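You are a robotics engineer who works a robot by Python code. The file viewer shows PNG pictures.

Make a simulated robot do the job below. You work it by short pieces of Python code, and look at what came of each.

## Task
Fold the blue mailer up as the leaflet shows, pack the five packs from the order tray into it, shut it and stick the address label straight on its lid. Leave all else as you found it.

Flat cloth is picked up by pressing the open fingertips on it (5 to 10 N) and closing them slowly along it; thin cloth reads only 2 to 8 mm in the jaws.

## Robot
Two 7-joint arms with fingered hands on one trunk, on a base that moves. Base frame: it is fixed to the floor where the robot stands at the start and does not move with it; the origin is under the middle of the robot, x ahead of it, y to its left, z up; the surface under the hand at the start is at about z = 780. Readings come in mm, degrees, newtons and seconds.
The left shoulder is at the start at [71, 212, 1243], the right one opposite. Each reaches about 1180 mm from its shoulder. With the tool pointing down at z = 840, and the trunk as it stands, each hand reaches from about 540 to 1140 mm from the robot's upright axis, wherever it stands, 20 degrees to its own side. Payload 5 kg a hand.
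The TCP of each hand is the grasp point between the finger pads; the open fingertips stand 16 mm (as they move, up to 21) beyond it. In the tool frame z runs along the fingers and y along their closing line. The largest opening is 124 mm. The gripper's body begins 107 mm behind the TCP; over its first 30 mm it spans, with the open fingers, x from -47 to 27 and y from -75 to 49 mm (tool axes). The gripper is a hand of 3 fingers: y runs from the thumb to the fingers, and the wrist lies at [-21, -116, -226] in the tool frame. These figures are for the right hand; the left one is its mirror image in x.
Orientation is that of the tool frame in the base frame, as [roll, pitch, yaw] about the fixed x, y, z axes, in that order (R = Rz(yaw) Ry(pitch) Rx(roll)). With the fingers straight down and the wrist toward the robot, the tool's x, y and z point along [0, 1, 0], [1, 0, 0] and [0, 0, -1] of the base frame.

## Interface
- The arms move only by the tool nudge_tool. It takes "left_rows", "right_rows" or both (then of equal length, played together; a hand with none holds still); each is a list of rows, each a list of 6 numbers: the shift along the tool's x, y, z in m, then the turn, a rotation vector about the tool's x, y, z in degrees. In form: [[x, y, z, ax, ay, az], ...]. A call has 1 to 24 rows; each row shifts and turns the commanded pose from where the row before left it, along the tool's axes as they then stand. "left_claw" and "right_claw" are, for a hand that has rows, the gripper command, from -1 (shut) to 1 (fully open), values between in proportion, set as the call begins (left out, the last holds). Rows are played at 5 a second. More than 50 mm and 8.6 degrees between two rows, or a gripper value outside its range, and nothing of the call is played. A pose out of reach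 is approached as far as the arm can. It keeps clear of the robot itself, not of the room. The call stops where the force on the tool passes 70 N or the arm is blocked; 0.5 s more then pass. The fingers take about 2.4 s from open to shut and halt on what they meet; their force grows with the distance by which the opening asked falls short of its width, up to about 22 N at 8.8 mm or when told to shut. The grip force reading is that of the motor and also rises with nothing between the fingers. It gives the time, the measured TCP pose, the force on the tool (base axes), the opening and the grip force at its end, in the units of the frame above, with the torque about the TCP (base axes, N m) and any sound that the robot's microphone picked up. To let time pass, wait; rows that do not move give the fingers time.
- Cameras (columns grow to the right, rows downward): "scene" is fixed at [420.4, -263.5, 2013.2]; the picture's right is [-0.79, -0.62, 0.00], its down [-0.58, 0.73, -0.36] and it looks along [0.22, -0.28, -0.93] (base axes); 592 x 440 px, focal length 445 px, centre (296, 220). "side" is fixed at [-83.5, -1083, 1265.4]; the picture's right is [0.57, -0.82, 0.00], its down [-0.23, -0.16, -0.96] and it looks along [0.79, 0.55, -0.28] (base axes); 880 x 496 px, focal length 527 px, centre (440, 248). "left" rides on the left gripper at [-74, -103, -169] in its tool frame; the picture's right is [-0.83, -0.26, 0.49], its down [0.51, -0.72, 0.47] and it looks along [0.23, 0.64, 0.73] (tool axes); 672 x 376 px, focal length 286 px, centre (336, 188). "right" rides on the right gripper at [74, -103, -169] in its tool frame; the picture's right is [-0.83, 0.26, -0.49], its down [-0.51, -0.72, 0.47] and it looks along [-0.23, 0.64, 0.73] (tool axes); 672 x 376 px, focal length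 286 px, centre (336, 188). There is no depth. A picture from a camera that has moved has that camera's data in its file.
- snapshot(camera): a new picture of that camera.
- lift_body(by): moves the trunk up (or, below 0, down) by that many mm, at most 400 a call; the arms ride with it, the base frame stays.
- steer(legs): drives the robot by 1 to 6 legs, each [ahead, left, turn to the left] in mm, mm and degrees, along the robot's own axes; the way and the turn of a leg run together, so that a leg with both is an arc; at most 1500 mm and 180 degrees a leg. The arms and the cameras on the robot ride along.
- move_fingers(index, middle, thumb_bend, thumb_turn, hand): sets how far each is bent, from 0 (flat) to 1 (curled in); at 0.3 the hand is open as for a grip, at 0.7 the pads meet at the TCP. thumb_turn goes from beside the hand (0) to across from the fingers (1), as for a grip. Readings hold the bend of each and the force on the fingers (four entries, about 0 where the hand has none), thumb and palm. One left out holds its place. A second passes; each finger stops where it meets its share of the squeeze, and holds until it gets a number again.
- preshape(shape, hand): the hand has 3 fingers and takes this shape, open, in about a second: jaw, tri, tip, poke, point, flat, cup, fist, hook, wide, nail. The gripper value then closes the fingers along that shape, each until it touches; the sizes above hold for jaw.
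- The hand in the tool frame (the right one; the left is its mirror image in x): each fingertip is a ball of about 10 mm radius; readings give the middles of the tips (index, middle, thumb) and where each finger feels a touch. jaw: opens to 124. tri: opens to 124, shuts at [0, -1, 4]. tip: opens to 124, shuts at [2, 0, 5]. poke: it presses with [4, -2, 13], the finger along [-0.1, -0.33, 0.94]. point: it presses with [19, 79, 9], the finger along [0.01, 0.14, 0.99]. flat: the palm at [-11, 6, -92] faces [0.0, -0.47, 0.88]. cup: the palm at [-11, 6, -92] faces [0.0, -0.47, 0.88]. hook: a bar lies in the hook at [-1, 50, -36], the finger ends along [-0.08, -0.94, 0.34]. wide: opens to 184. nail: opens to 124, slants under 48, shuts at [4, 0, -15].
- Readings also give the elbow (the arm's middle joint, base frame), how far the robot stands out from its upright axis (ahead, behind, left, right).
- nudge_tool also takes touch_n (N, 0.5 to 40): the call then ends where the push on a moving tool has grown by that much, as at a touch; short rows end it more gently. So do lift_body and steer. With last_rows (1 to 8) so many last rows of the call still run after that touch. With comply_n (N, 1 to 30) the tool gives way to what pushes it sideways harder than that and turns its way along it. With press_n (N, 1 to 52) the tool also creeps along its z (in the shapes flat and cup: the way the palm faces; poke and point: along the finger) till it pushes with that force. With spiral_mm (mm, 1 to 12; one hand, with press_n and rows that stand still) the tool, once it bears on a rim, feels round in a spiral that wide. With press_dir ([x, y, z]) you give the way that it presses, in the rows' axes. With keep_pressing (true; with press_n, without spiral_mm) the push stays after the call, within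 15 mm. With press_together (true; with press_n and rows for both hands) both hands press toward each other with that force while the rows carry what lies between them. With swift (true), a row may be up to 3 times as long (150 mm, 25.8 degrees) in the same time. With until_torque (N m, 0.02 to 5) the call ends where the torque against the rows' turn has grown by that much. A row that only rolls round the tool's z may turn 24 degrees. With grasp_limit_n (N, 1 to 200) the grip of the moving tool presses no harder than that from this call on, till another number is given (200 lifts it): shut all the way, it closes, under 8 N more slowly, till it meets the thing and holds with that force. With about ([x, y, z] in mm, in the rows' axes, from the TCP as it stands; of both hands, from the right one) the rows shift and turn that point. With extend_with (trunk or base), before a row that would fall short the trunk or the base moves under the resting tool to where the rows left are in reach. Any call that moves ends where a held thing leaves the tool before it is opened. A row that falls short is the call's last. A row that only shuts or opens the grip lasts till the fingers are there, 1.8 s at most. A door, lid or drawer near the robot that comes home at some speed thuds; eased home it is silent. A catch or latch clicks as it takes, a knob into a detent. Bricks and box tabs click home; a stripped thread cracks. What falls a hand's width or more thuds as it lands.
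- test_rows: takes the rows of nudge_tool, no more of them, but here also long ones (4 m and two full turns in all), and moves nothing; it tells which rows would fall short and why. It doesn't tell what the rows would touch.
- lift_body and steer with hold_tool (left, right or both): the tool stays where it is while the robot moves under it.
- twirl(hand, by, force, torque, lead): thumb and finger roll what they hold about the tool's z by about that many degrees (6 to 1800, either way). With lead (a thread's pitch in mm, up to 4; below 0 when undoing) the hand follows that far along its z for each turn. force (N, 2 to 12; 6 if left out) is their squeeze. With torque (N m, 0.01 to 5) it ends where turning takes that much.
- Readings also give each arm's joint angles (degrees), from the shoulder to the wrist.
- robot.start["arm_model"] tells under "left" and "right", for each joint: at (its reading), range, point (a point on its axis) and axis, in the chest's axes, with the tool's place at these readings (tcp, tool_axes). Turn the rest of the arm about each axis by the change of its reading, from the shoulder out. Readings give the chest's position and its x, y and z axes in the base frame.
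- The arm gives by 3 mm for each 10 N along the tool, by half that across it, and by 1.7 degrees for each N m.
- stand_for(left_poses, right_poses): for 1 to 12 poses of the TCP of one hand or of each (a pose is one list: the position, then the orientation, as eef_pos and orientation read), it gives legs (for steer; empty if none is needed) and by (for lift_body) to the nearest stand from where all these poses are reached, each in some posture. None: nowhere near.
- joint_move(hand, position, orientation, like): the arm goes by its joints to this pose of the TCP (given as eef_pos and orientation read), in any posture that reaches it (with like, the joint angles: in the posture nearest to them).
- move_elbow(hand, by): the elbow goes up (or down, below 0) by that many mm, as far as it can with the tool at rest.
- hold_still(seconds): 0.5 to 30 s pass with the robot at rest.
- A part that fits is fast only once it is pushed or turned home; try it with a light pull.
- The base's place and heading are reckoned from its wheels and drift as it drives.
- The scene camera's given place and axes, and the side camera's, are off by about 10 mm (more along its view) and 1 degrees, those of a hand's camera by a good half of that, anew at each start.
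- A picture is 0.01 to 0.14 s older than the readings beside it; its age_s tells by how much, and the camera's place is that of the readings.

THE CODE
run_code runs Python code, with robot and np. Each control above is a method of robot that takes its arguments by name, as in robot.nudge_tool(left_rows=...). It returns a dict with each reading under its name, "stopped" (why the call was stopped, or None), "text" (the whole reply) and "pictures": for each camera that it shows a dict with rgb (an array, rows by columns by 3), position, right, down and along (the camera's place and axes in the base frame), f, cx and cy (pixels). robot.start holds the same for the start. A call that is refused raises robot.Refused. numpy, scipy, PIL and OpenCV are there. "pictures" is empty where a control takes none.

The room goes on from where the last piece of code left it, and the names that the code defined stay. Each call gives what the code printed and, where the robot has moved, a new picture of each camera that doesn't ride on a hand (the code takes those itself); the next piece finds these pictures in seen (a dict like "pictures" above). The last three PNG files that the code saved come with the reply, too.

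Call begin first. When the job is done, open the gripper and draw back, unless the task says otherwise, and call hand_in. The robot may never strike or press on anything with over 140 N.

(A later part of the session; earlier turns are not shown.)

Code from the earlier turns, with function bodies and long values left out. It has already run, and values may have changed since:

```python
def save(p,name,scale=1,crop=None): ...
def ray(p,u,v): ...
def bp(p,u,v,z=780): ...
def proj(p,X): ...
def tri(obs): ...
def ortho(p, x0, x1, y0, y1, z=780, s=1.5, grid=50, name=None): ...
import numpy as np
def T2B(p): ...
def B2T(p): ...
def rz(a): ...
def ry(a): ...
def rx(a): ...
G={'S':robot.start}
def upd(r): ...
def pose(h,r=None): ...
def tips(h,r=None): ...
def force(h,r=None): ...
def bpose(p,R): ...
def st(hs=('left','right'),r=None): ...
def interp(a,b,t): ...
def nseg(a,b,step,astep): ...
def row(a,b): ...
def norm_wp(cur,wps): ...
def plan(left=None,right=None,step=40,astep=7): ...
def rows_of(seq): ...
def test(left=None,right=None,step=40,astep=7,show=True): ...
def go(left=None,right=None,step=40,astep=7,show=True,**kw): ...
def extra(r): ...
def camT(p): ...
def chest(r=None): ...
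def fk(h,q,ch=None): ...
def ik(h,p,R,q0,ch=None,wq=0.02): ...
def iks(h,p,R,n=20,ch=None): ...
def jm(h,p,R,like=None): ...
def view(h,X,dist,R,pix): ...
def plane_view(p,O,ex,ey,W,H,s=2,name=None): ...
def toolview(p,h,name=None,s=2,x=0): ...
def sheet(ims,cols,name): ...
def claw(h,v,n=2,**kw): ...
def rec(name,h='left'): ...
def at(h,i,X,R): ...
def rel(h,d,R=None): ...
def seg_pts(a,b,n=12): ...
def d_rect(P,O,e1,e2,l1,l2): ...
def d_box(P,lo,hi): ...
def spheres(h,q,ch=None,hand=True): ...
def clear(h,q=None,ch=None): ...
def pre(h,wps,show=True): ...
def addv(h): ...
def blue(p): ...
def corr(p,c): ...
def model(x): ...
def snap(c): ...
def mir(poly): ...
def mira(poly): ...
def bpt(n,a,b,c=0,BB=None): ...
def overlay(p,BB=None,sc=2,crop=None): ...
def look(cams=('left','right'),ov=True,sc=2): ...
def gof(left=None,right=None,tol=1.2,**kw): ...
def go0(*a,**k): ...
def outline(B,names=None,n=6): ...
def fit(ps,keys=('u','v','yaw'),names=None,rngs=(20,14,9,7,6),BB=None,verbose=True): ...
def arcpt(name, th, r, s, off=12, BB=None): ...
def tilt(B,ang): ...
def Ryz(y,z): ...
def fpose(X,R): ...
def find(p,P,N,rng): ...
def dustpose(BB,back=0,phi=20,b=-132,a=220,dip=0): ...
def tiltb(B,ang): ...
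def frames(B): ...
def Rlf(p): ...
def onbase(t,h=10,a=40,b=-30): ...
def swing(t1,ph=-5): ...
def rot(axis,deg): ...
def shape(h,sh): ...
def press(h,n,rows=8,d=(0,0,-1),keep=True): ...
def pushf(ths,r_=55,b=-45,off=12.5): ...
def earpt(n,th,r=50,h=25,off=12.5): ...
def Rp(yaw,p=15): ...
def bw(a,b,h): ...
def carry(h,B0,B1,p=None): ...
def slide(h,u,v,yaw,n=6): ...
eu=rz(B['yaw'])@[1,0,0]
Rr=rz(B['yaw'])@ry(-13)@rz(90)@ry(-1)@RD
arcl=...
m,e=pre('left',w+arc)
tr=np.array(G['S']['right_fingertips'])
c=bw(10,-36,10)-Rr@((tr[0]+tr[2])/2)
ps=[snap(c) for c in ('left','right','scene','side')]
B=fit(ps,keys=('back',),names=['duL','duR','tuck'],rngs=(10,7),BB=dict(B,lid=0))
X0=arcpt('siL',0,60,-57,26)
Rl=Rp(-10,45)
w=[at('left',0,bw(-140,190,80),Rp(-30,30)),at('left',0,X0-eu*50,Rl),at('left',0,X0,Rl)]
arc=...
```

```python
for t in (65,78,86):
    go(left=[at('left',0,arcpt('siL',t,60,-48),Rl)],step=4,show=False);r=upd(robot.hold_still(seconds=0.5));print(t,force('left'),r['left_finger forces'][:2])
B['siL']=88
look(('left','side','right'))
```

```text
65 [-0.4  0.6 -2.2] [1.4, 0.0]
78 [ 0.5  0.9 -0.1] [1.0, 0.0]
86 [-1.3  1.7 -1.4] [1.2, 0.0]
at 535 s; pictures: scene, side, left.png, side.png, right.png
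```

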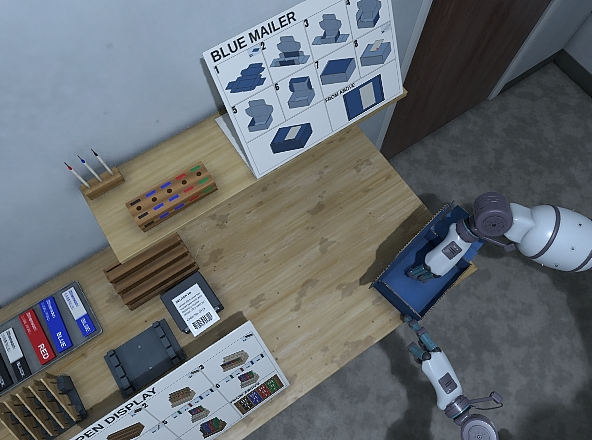

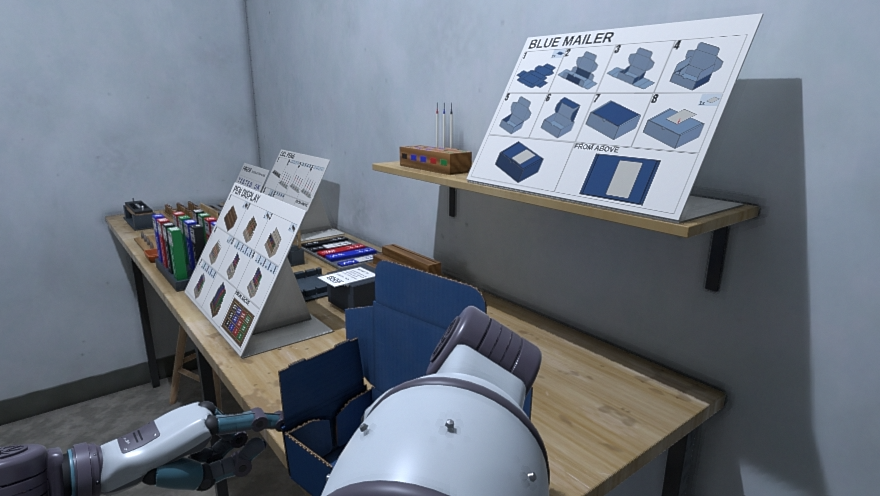

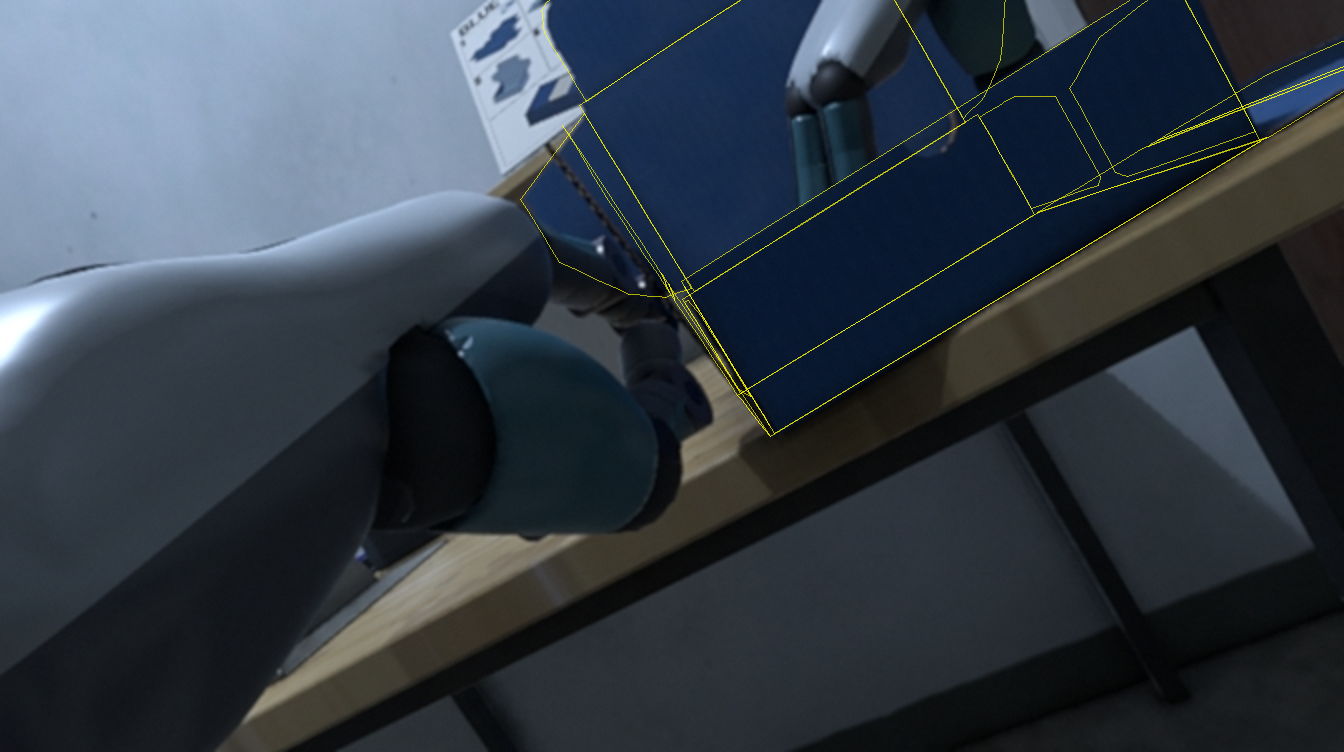

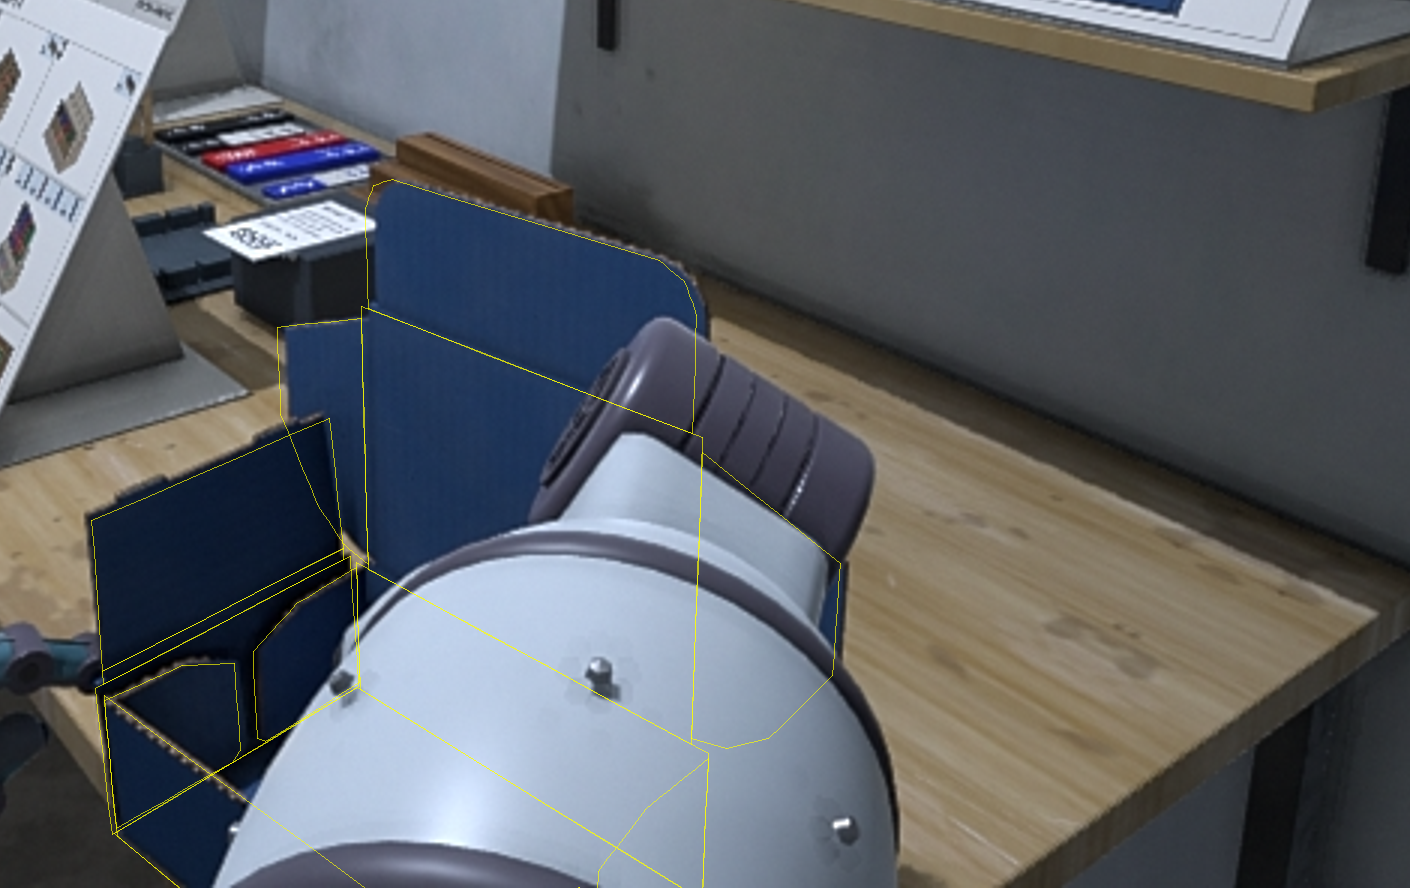

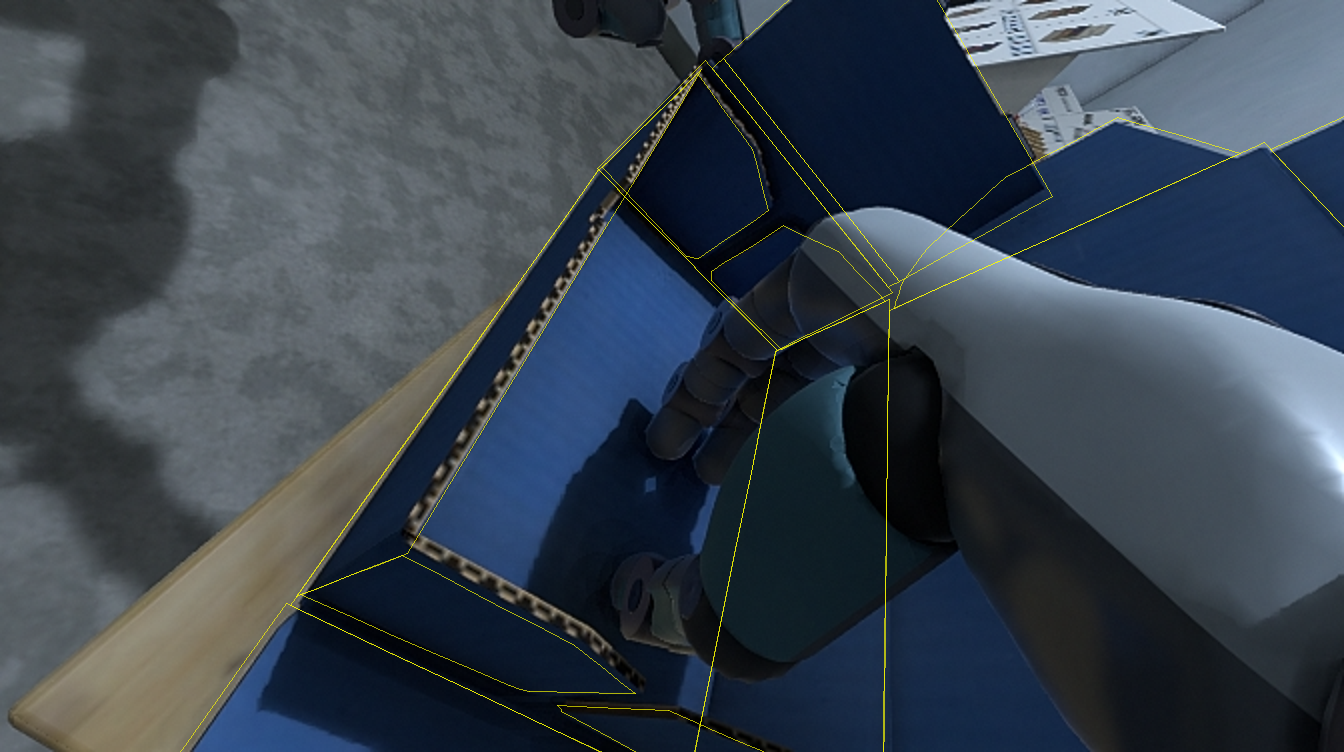

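```python
for t in (90,93):
    go(left=[at('left',0,arcpt('siL',t,60,-48),Rl)],step=2,show=False);r=upd(robot.hold_still(seconds=1));print(t,force('left'),r['left_finger forces'][:2],frames(B)['base'][0].T@(tips('left')[0]-bw(0,0,0)))
overlay(snap('left'),dict(B,siL=90)).save('a.png')
go(left=[at('left',0,arcpt('siL',t,60,-48),Rl) for t in (75,60,45)],step=8,show=False)
go(left=[rel('left',-eu*60+[0,0,10])],show=False)
B['siL']=60
ps=[snap(c) for c in ('left','right','scene','side')]
B=fit(ps,keys=('siL',),names=['inL'],rngs=(20,12,7))
overlay(ps[0]).save('b.png')
```

```text
90 [-0.7  1.3 -0.3] [1.2, 0.0] [-49.  120.2  60.7]
93 [-1.2  1.1  1. ] [1.3, 0.0] [-48.9 116.1  59.4]
fit {'siL': 64.3} [0, 9, 12, 24] 1.04
at 542 s; pictures: scene, side, a.png, b.png
```

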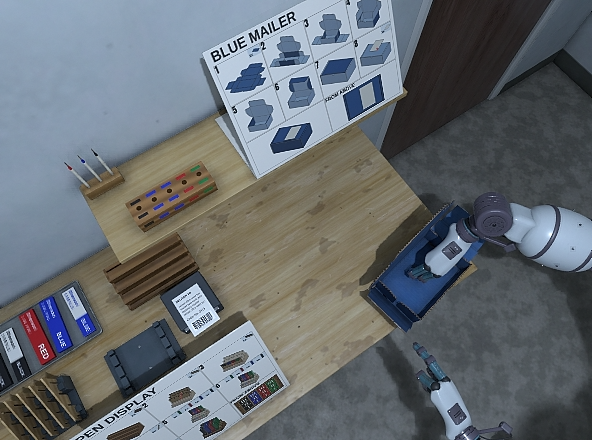

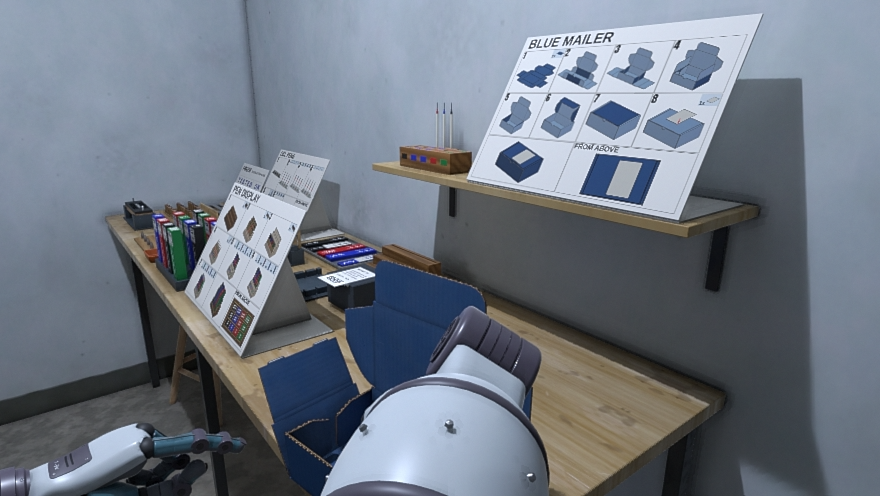

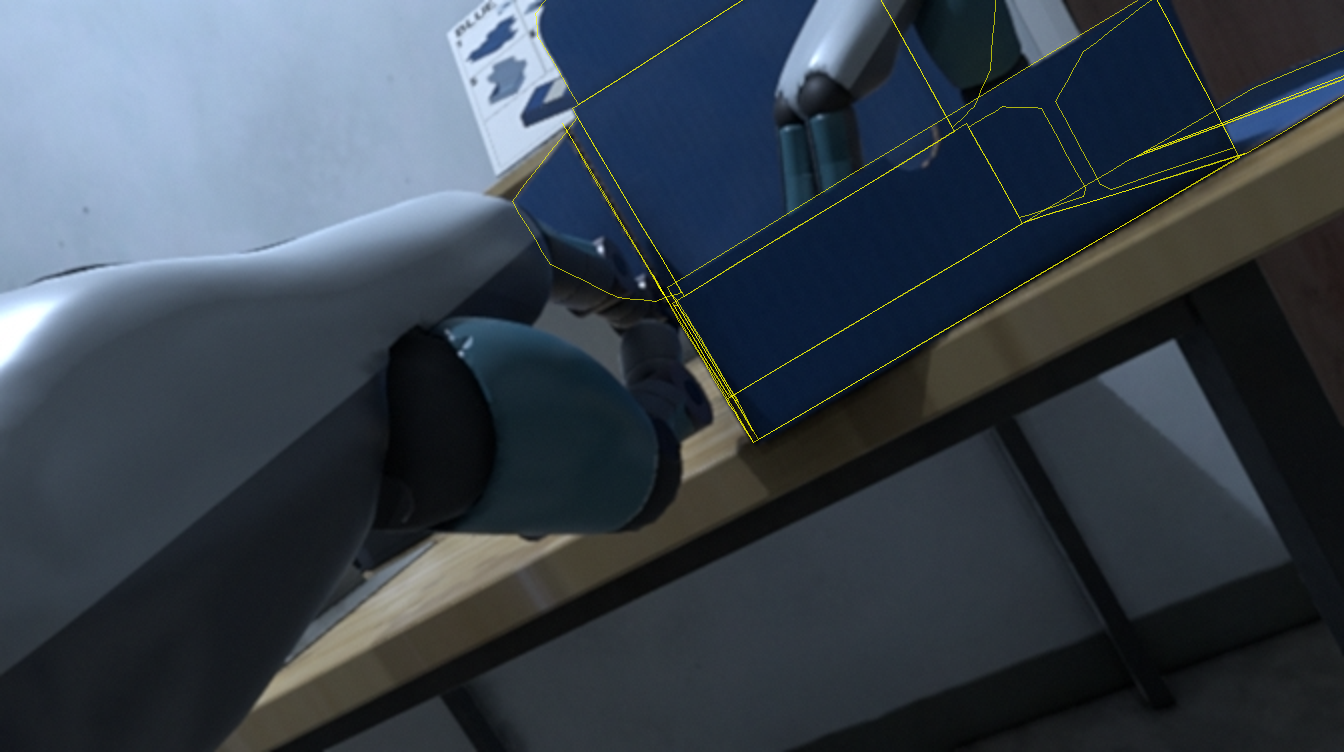

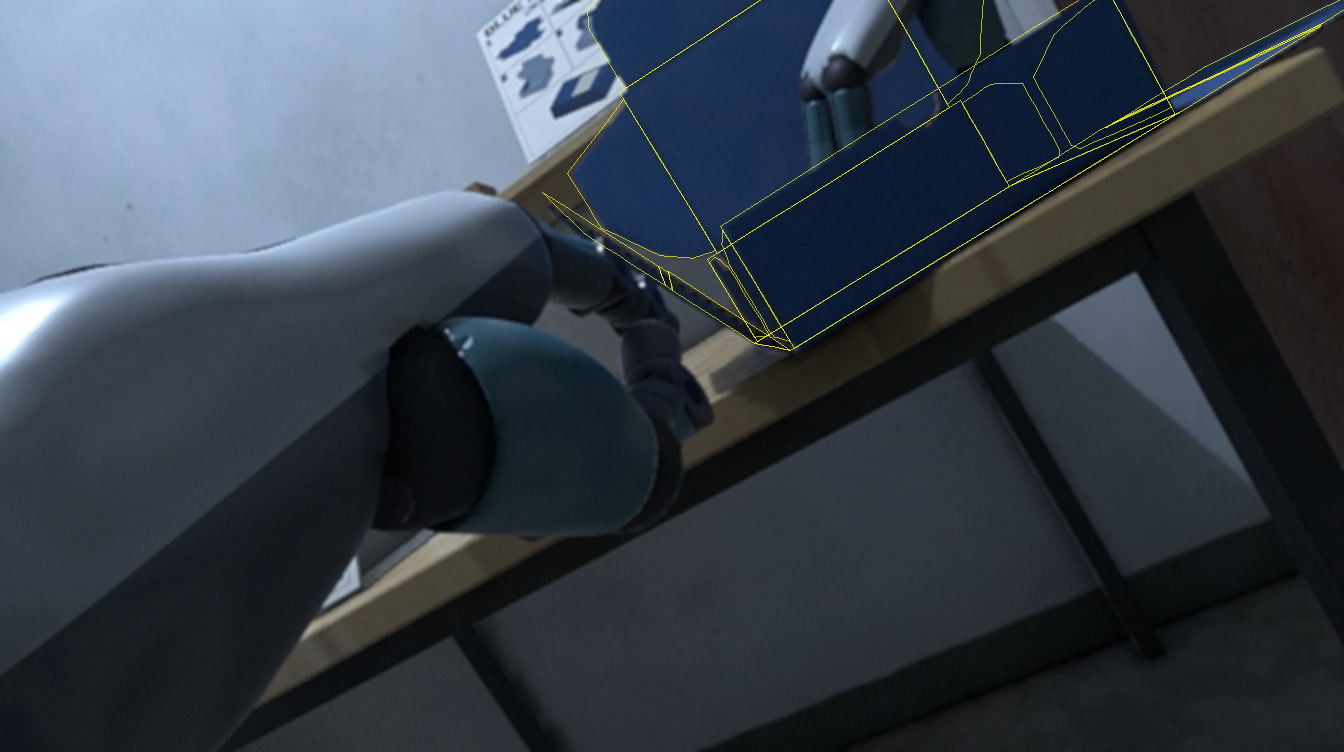

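```python
B['siL']=63
def rollP(side,t1,t2,a=-5,r2=50,off=12.5):
    BB=dict(B);BB['si'+side]=t1;BB['ri'+side]=t2/2
    return arcpt('in'+side,t2/2,r2,a,off,BB)
def toB(X): return frames(B)['base'][0].T@(np.array(X)-bw(0,0,0))
def jawpose(side,P,pitch,dist):
    # P: mean of the two finger balls; dist: ball-centre distance thumb-fingers
    sg=1 if side=='L' else -1
    R=Rp(-90*sg,pitch);return (P-R@[3*sg,dist/2,5],R)
def roll2(side,t2,Tb=121,Th=30,a=-5,r2=50):
    sg=1 if side=='L' else -1
    P=rollP(side,90,t2,a,r2);q=toB(P);db=Tb-abs(q[1]);dh=q[2]-Th
    return jawpose(side,P,np.degrees(np.arctan2(dh,db)),np.hypot(db,dh)),np.hypot(db,dh)-20
for t in (90,120,150,180): print(t,toB(rollP('L',90,t)),roll2('L',t)[1])
w=[([400,-330,900],Rp(-50,30)),jawpose('L',rollP('L',55,0)+[0,0,10],42,88),jawpose('L',rollP('L',59,0),42,88)]
arc=[jawpose('L',rollP('L',t,0),42,88) for t in (63,72,81,90)]+[jawpose('L',rollP('L',90,t),42,88) for t in (15,30,45,60,75,90)]
arc2=[roll2('L',t)[0] for t in range(100,181,20)]
pre('left',w);pre('left',w+arc);pre('left',w+arc+arc2);test(left=w+arc+arc2);
```

```text
90 [-5.  53.3 88.7] 69.66472663294152
120 [-5.  52.8 60.8] 54.88598597243278
150 [-5.  65.9 36.5] 35.50299056337396
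180 [-5. 89. 22.] 12.984845004941285
pre left {'pen': 49, 'shelf': 376, 'leaf': 415, 'table': 104} ikerr 0.0 q [ 107.   56. -114.   94.   12.   40.   55.]
pre left {'pen': 49, 'shelf': 353, 'leaf': 375, 'table': 90} ikerr 0.0 q [ 103.   44. -109.   92.   16.   31.   53.]
pre left {'pen': 49, 'shelf': 305, 'leaf': 316, 'table': 90} ikerr 0.0 q [ 136.   15. -144.   93.  -44.   24.  139.]
every row is in reach
left fingertips at the last pose, as now bent (base frame): [[313.0, -677.0, 793.0], [353.0, -615.0, 881.0], [313.0, -646.0, 834.0]]
at 542 s; pictures: scene, side
```

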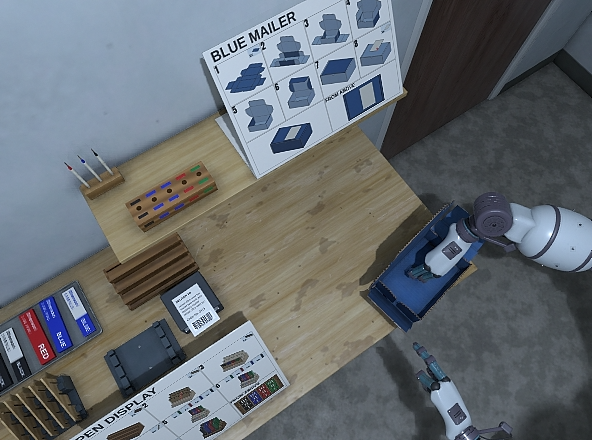

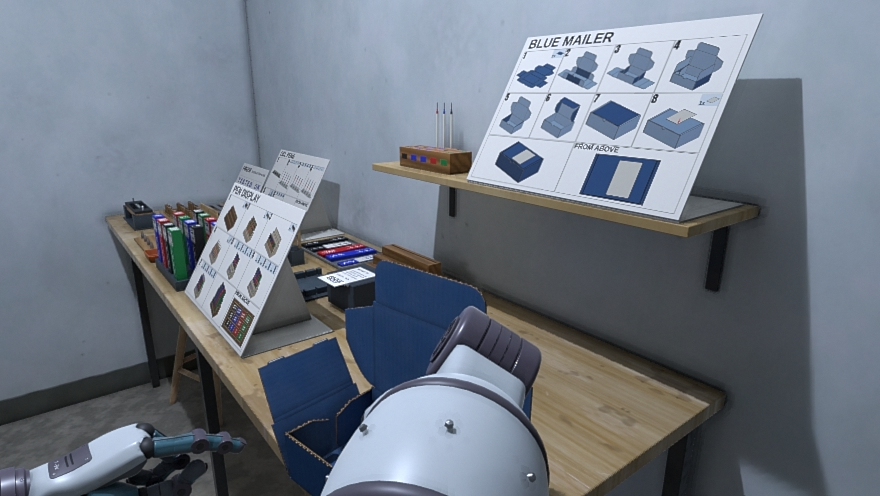

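```python
go(left=[([380,-370,850],Rp(-30,25)),([420,-330,930],Rp(-55,15))])
shape('left','jaw');claw('left',68/62-1,6)
print(G['S']['left_fingertips'],G['S']['left_width'])
def jawpose(side,P,pitch,dist,yaw=90):
    sg=1 if side=='L' else -1
    R=Rp(-yaw*sg,pitch);return (P-R@[3*sg,dist/2,5],R)
w=[jawpose('L',rollP('L',52,0,-25)+[0,0,12],38,88,72),jawpose('L',rollP('L',58,0,-15),40,88,75)]
arc=[jawpose('L',rollP('L',t,0,a),42,88,y) for t,a,y in ((63,-12,76),(72,-8,79),(81,-5,82),(90,-5,85))]+[jawpose('L',rollP('L',90,t),42,88) for t in (15,30,45,60,75,90)]
pre('left',w);pre('left',w+arc);pre('left',w+arc+arc2);
```

```text
L p [ 418.5 -328.9  928.6] y [0.69, -0.68, 0.26] z [0.18, -0.19, -0.97] F [ 0.1  0.  -0.3] w 118.9 g 0.1 ff [0.0, 0.1, 0.0, 0.1, 0.0, 0.1] elb [  34.  150. 1101.] q [70, 66, -54, 128, 60, -42, 15]
[[-8.1, 43.1, 4.9], [14.6, 43.5, 5.0], [0.1, -45.3, 4.0]] 68.0
pre left {'pen': 122, 'shelf': 431, 'leaf': 448, 'table': 126} ikerr 0.0 q [ 47.  52. -35. 107. 115. -33. -65.]
pre left {'pen': 73, 'shelf': 353, 'leaf': 375, 'table': 90} ikerr 0.0 q [ 59.  35. -42.  92. 116. -48. -72.]
pre left {'pen': 73, 'shelf': 305, 'leaf': 316, 'table': 90} ikerr 0.0 q [ 87.  30. -70.  93.  74. -73. -24.]
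at 549 s; pictures: scene, side
```

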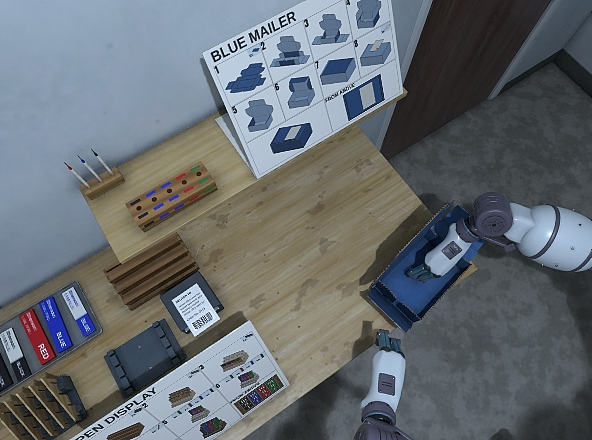

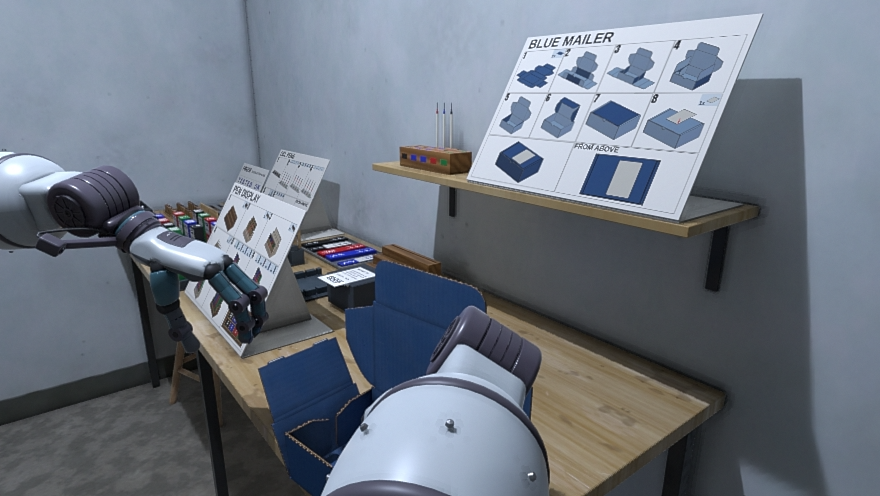

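```python
def rep(h):
    r=upd(robot.hold_still(seconds=0.5));R=frames(B)['base'][0];t=tips(h)
    o='right' if h=='left' else 'left'
    print(h,'P',toB((t[0]+t[1])/2),'T',toB(t[2]),'F',R.T@force(h),'ff',[r[h+'_finger forces'][i] for i in (0,1,4,5)],'w',r[h+'_width'],'| other F',R.T@force(o),'pen',clear('left')['pen']);extra(r)
gof(left=w,step=15,show=False);rep('left')
go(left=arc[:4],step=5,astep=3,show=False);rep('left')
go(left=arc[4:7],step=4,astep=3,show=False);rep('left')
B.update(siL=90,riL=22.5,inL=22.5)
look(('left','side','right'))
```

```text
left P [-15.8 187.  102.8] T [-36.4 252.3  46.5] F [-0.5  0.5  1.1] ff [0.1, 0.0, 0.1, 0.1] w 68.0 | other F [-0.   1.7 13. ] pen 121
left P [ -5.4 119.4 127.2] T [-14.1 185.3  68.6] F [-0.1  0.3  0.5] ff [0.3, 0.0, 0.1, 0.0] w 67.4 | other F [ 0.   1.3 13.1] pen 86
left P [ -5.9  79.5 121.8] T [ -8.2 146.1  62.7] F [-0.3  1.   1.2] ff [1.6, 0.1, 0.0, 0.0] w 68.1 | other F [ 0.4  1.2 12.2] pen 81
at 560 s; pictures: scene, side, left.png, side.png, right.png
```

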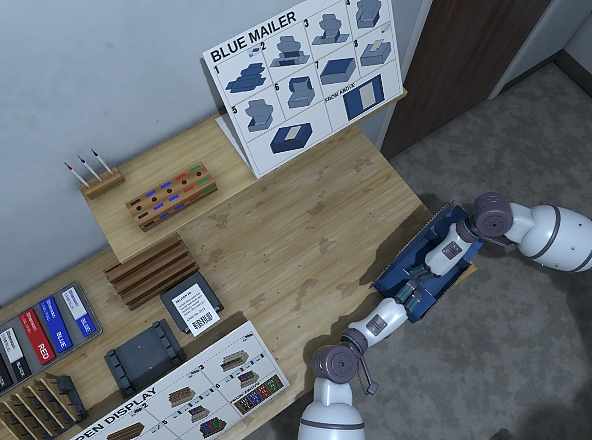

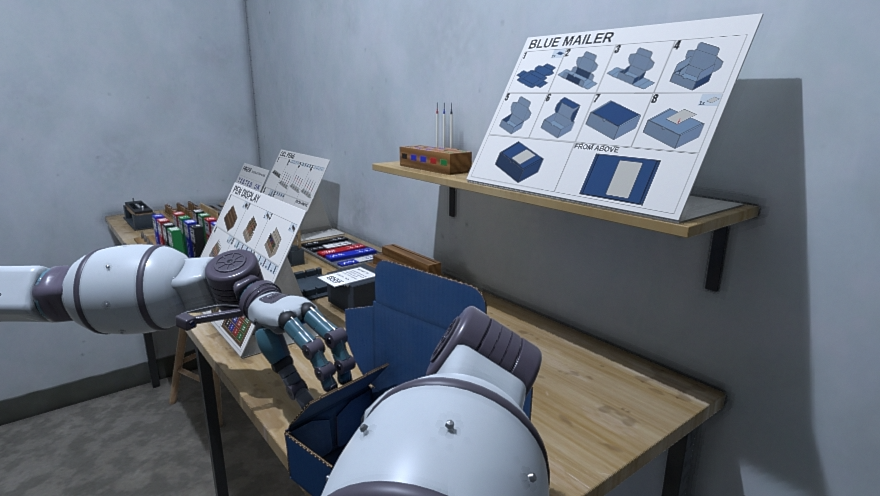

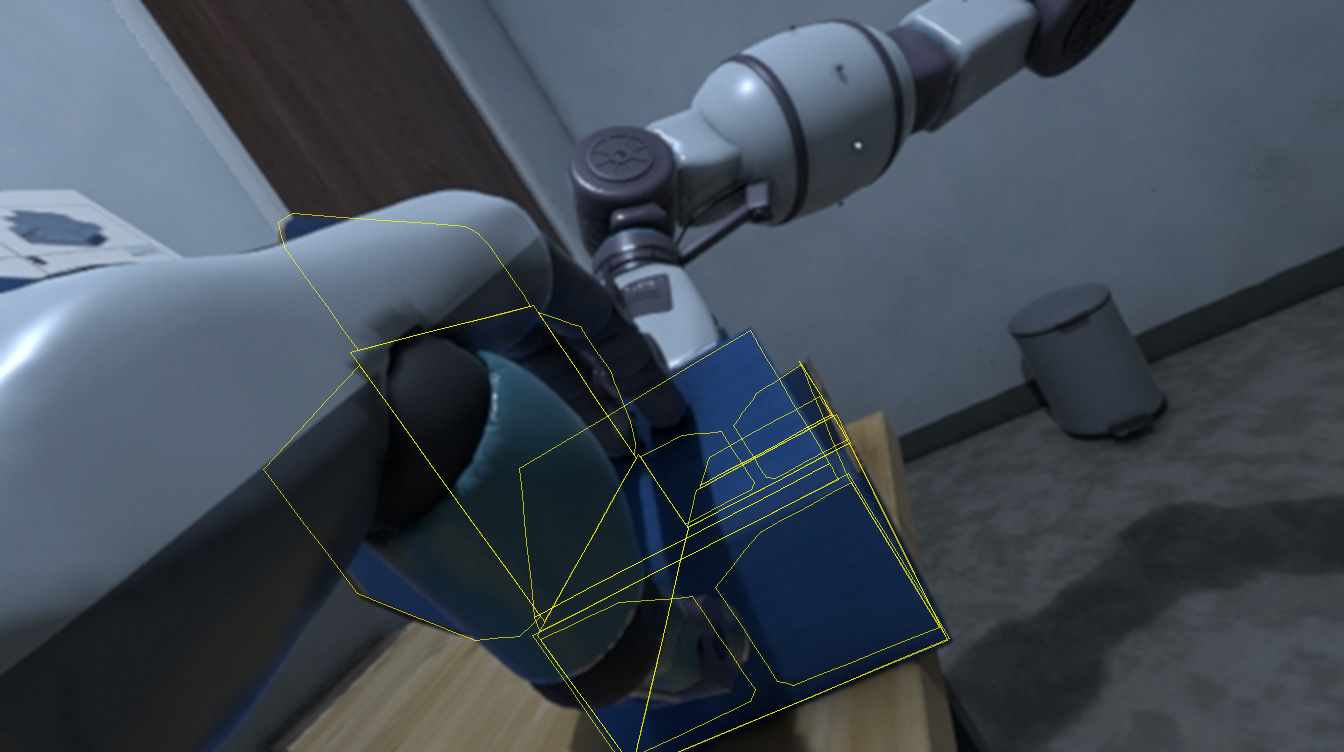

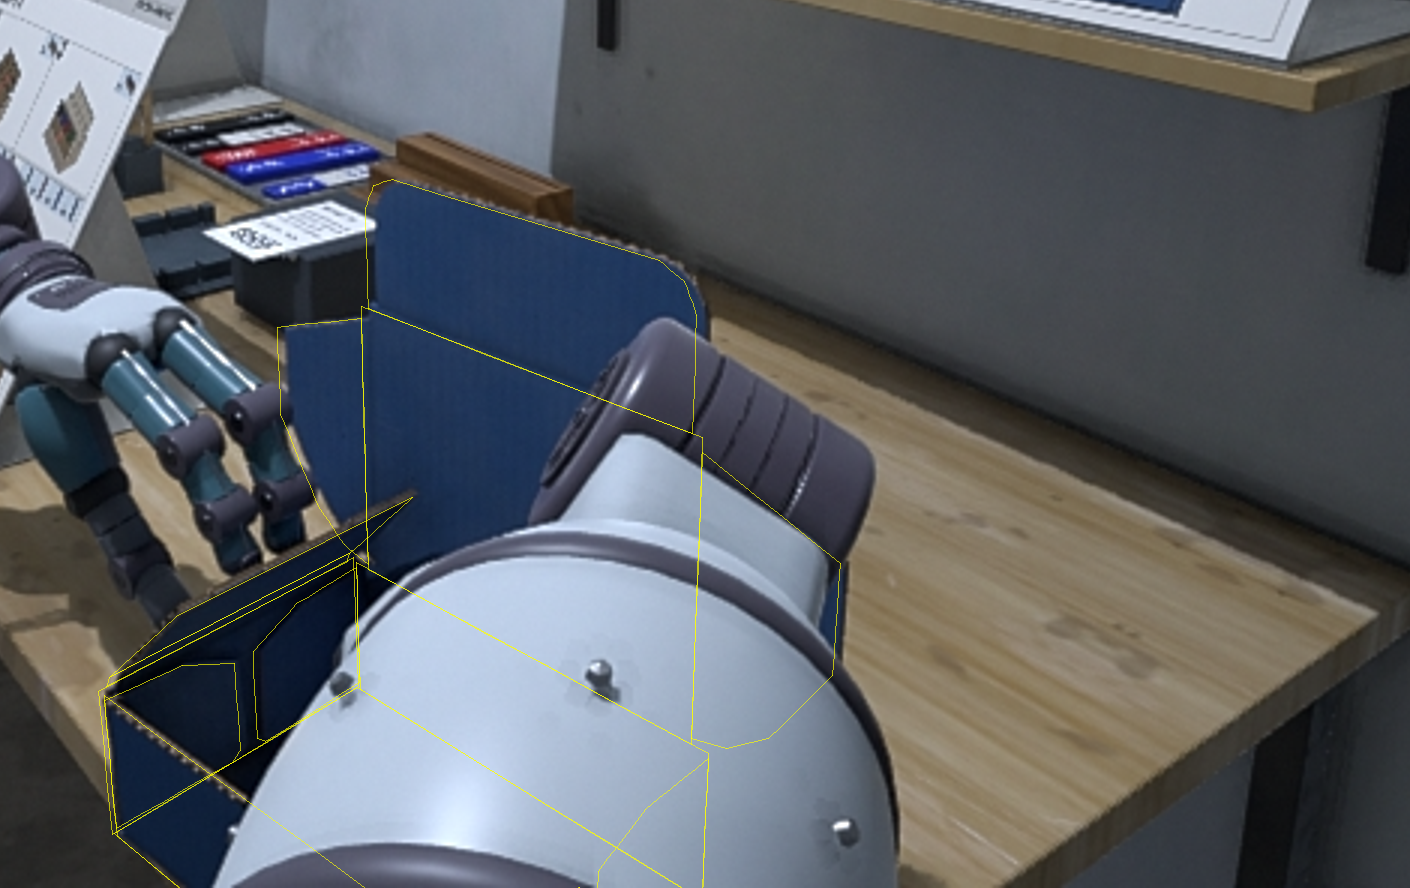

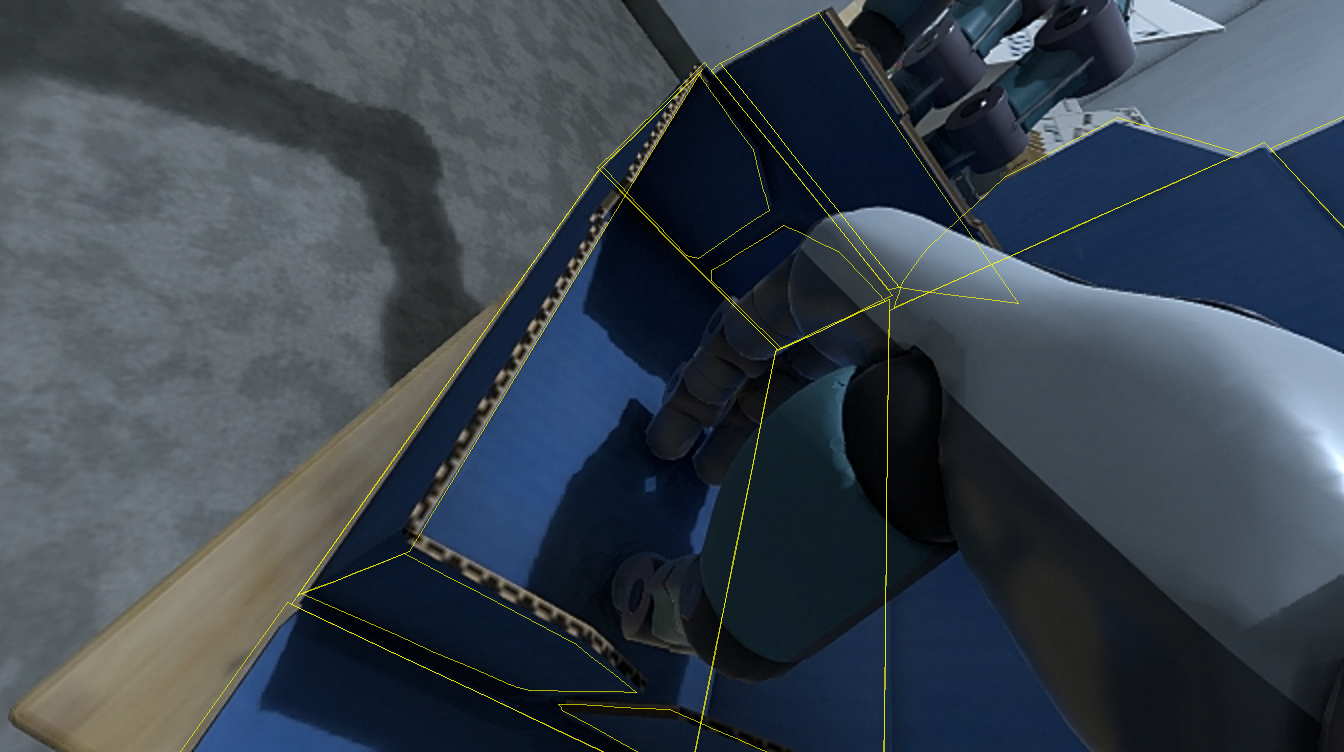

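```python
go(left=arc[7:9],step=4,astep=3,show=False);rep('left')
def roll2(side,t2,Tb=120,Th=30,a=-5,r2=50):
    P=rollP(side,90,t2,a,r2);q=toB(P);db=Tb-abs(q[1]);dh=q[2]-Th
    return jawpose(side,P,np.degrees(np.arctan2(dh,db)),np.hypot(db,dh)),np.hypot(db,dh)-20
def rollstep(h,t2,**kw):
    side=h[0].upper();ps_,op=roll2(side,t2,**kw)
    go(**{h:[ps_],h+'_claw':op/62-1},step=3,astep=2,show=False,grasp_limit_n=10);print(t2,end=' ');rep(h)
for t in (88,98,108,120): rollstep('left',t)
B.update(riL=60,inL=60)
look(('left','side','right'))
```

```text
left P [ -5.5  58.9 103. ] T [ -8.8 125.5  43.9] F [1.1 1.1 0.7] ff [0.0, 1.7, 0.0, 0.0] w 68.7 | other F [ 0.2  0.8 12.9] pen 89
88 left P [-2.7 55.4 90.1] T [ -5.2 122.8  29.7] F [0.1 0.4 0.3] ff [0.0, 1.7, 0.1, 0.1] w 68.9 | other F [ 0.3  1.1 12.7] pen 87
  off target left 3.1 0.9
98 left P [-6.5 52.5 84.4] T [ -9.7 121.   32.3] F [0.9 0.5 4.8] ff [0.2, 4.0, 0.0, 0.0] w 66.3 | other F [-0.6 -1.  11.3] pen 101
108 left P [-3.5 50.7 69.3] T [ -7.2 118.9  29. ] F [-0.   0.1  0.9] ff [0.8, 0.5, 0.5, 0.1] w 58.9 | other F [-0.5 -0.5 12.2] pen 116
120 left P [-5.  51.6 60. ] T [ -7.7 118.2  32.8] F [ 1.7 -0.3  1.5] ff [1.0, 0.3, 0.0, 0.0] w 51.0 | other F [ 0.4  0.7 12. ] pen 132
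at 570 s; pictures: scene, side, left.png, side.png, right.png
```

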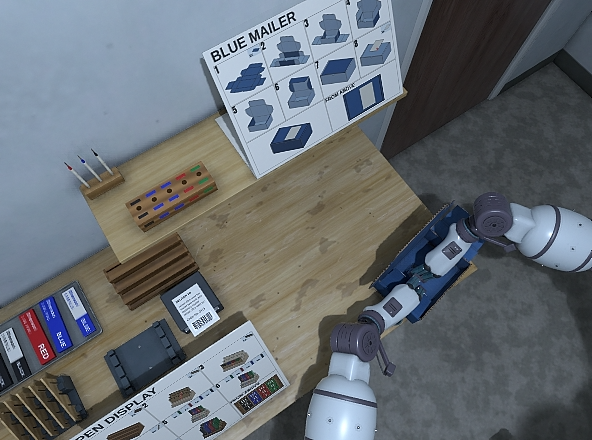

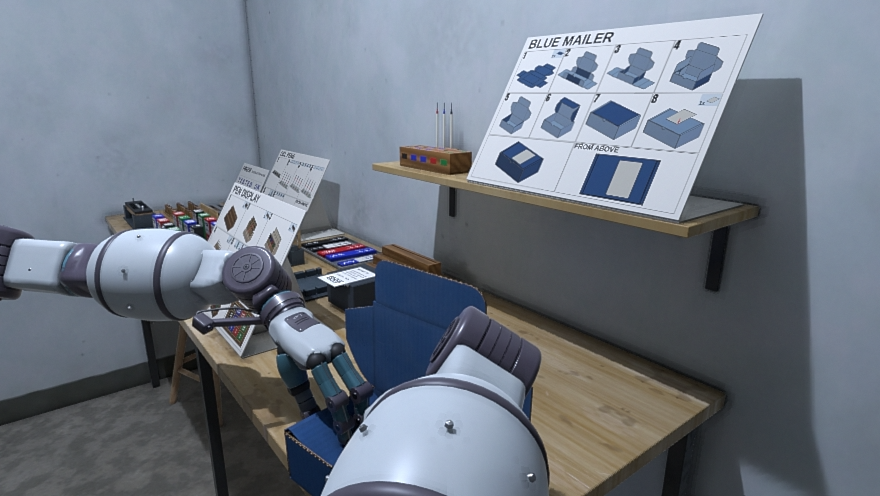

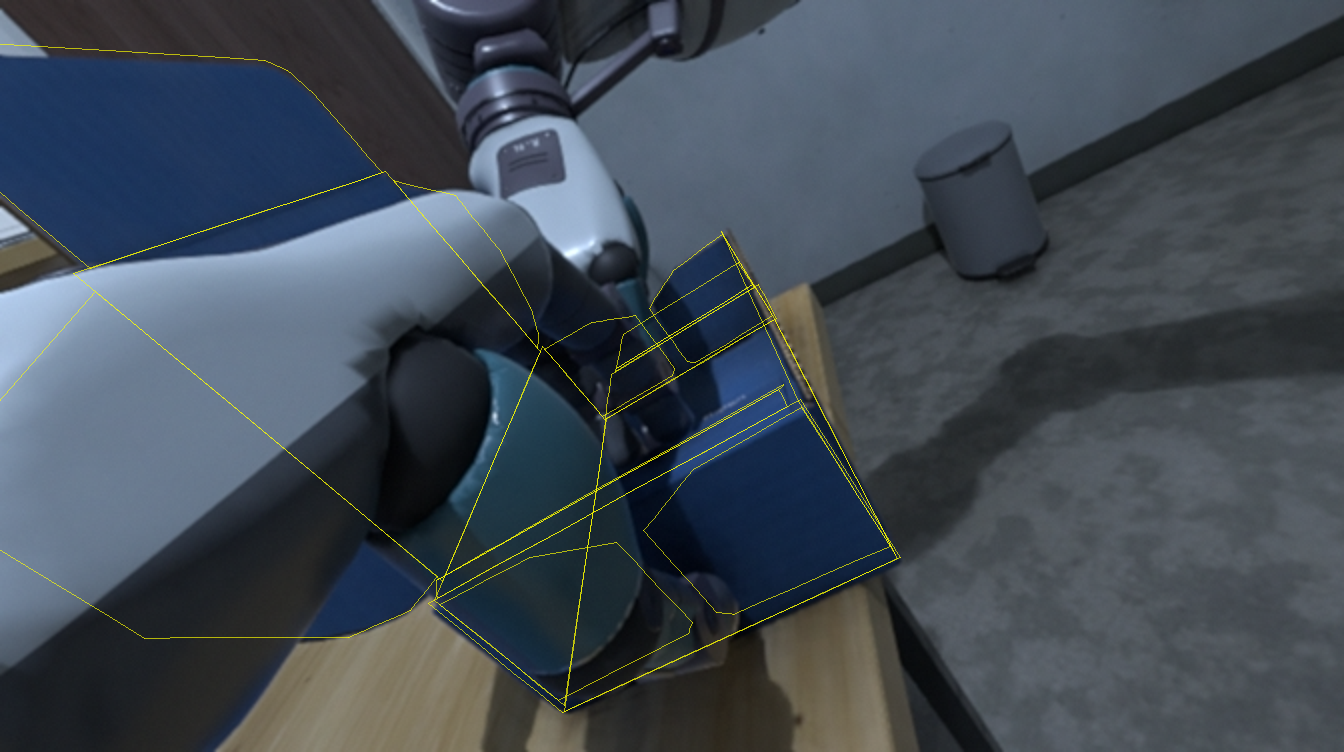

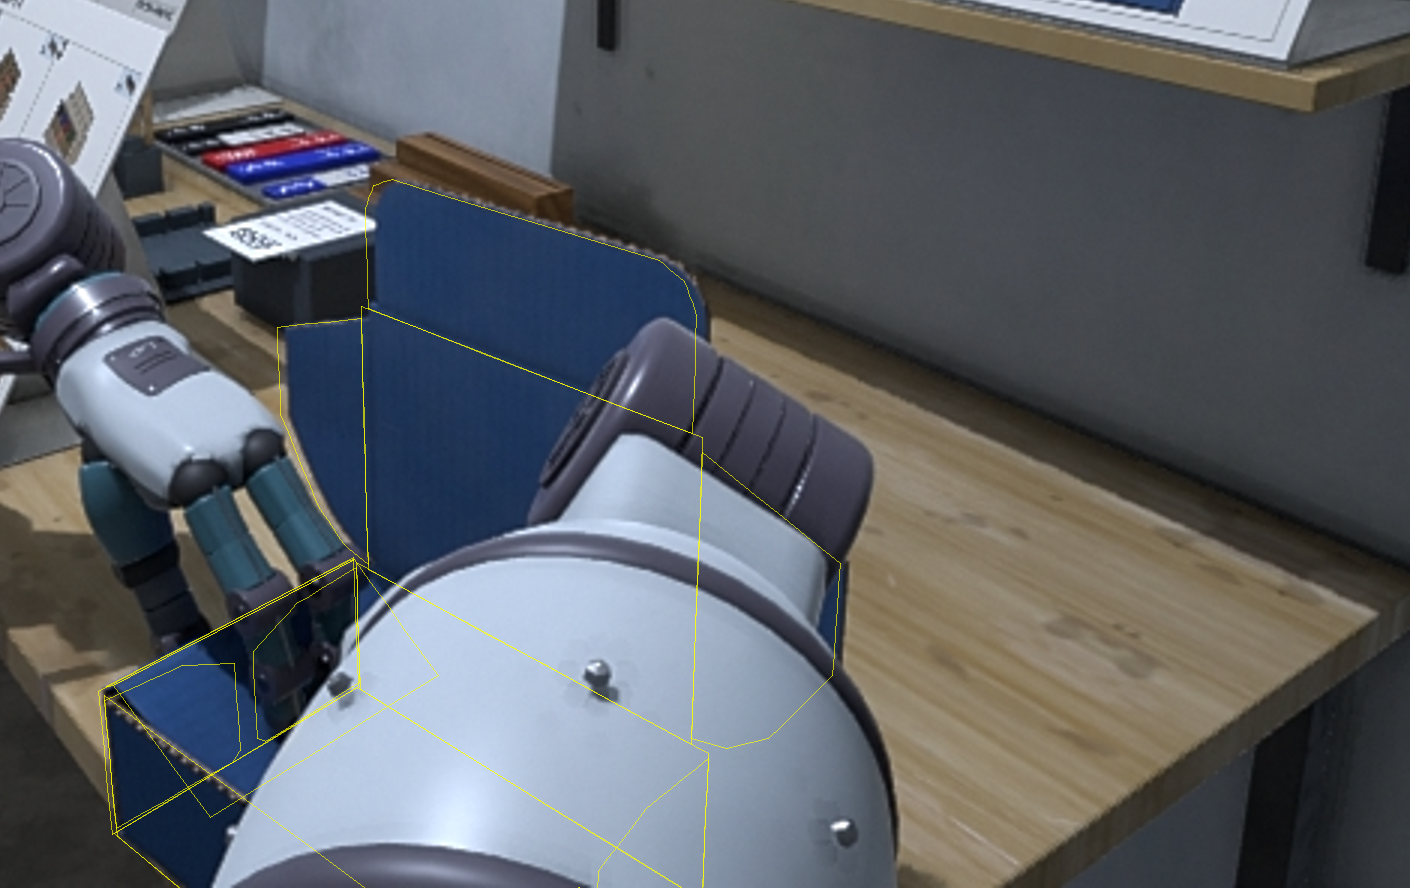

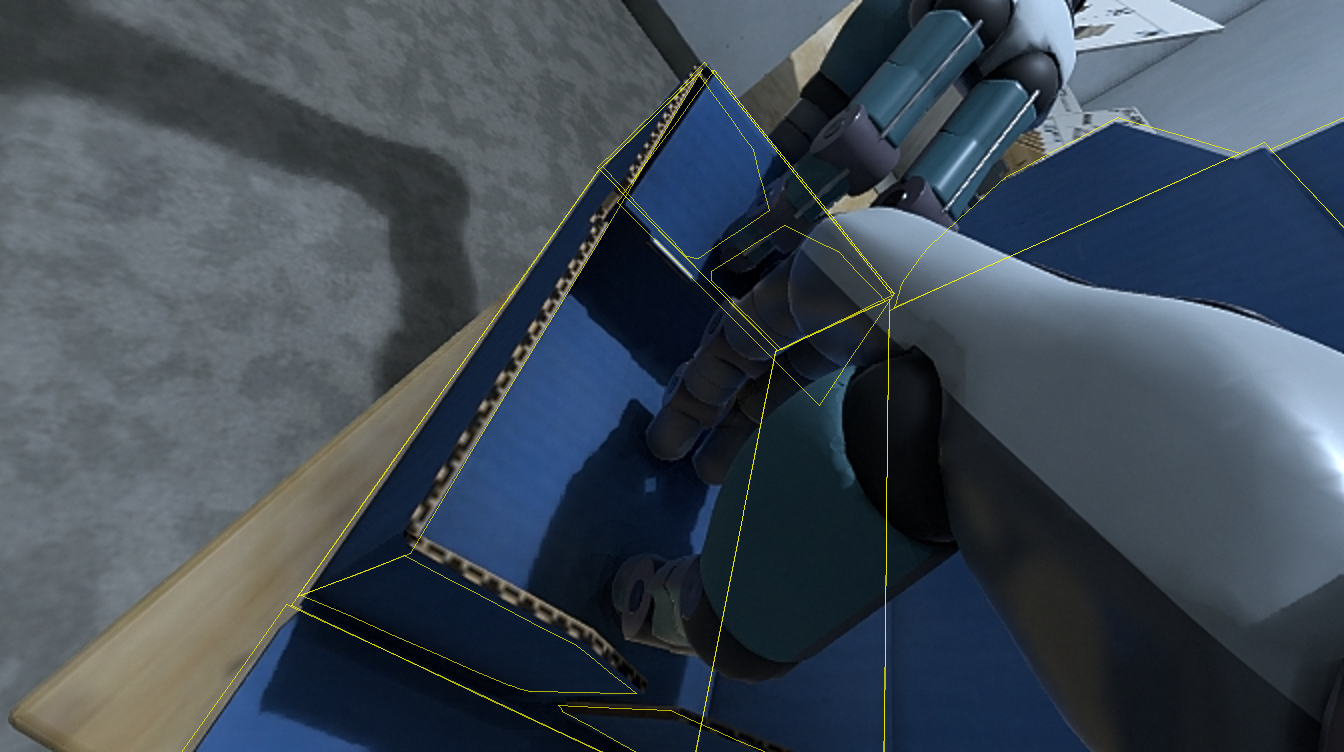

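```python
for t in (130,140,150,158,165): rollstep('left',t,Tb=119,Th=28)
B.update(riL=82,inL=82)
look(('side','right'))
```

```text
130 left P [-5.3 57.5 52.4] T [ -7.3 119.3  30.2] F [ 0.4 -1.   1.3] ff [0.9, 0.8, 0.4, 0.0] w 45.6 | other F [ 0.6 -0.2 13.1] pen 142
140 left P [-4.5 63.4 43.2] T [ -8.2 118.4  29. ] F [ 0.3 -0.5  2.1] ff [1.2, 0.7, 0.3, 0.0] w 37.3 | other F [ 0.9  0.2 12.8] pen 149
150 left P [-5.5 66.4 36.9] T [ -9.1 118.4  30.3] F [-1.2 -0.6  2.6] ff [1.3, 0.5, 0.7, 0.1] w 33.0 | other F [-0.1  0.4 12.7] pen 154
158 left P [-5.1 73.2 32. ] T [ -7.8 118.5  30.2] F [-0.6 -0.4  1.3] ff [1.4, 0.5, 1.0, 0.0] w 27.6 | other F [ 0.7  1.5 12.3] pen 160
165 left P [-3.5 77.3 27.8] T [ -6.6 119.2  28.5] F [-0.7  0.5  4.2] ff [2.2, 0.5, 1.4, 0.0] w 22.0 | other F [ 1.2 -1.1 11. ] pen 164
at 578 s; pictures: scene, side, side.png, right.png
```

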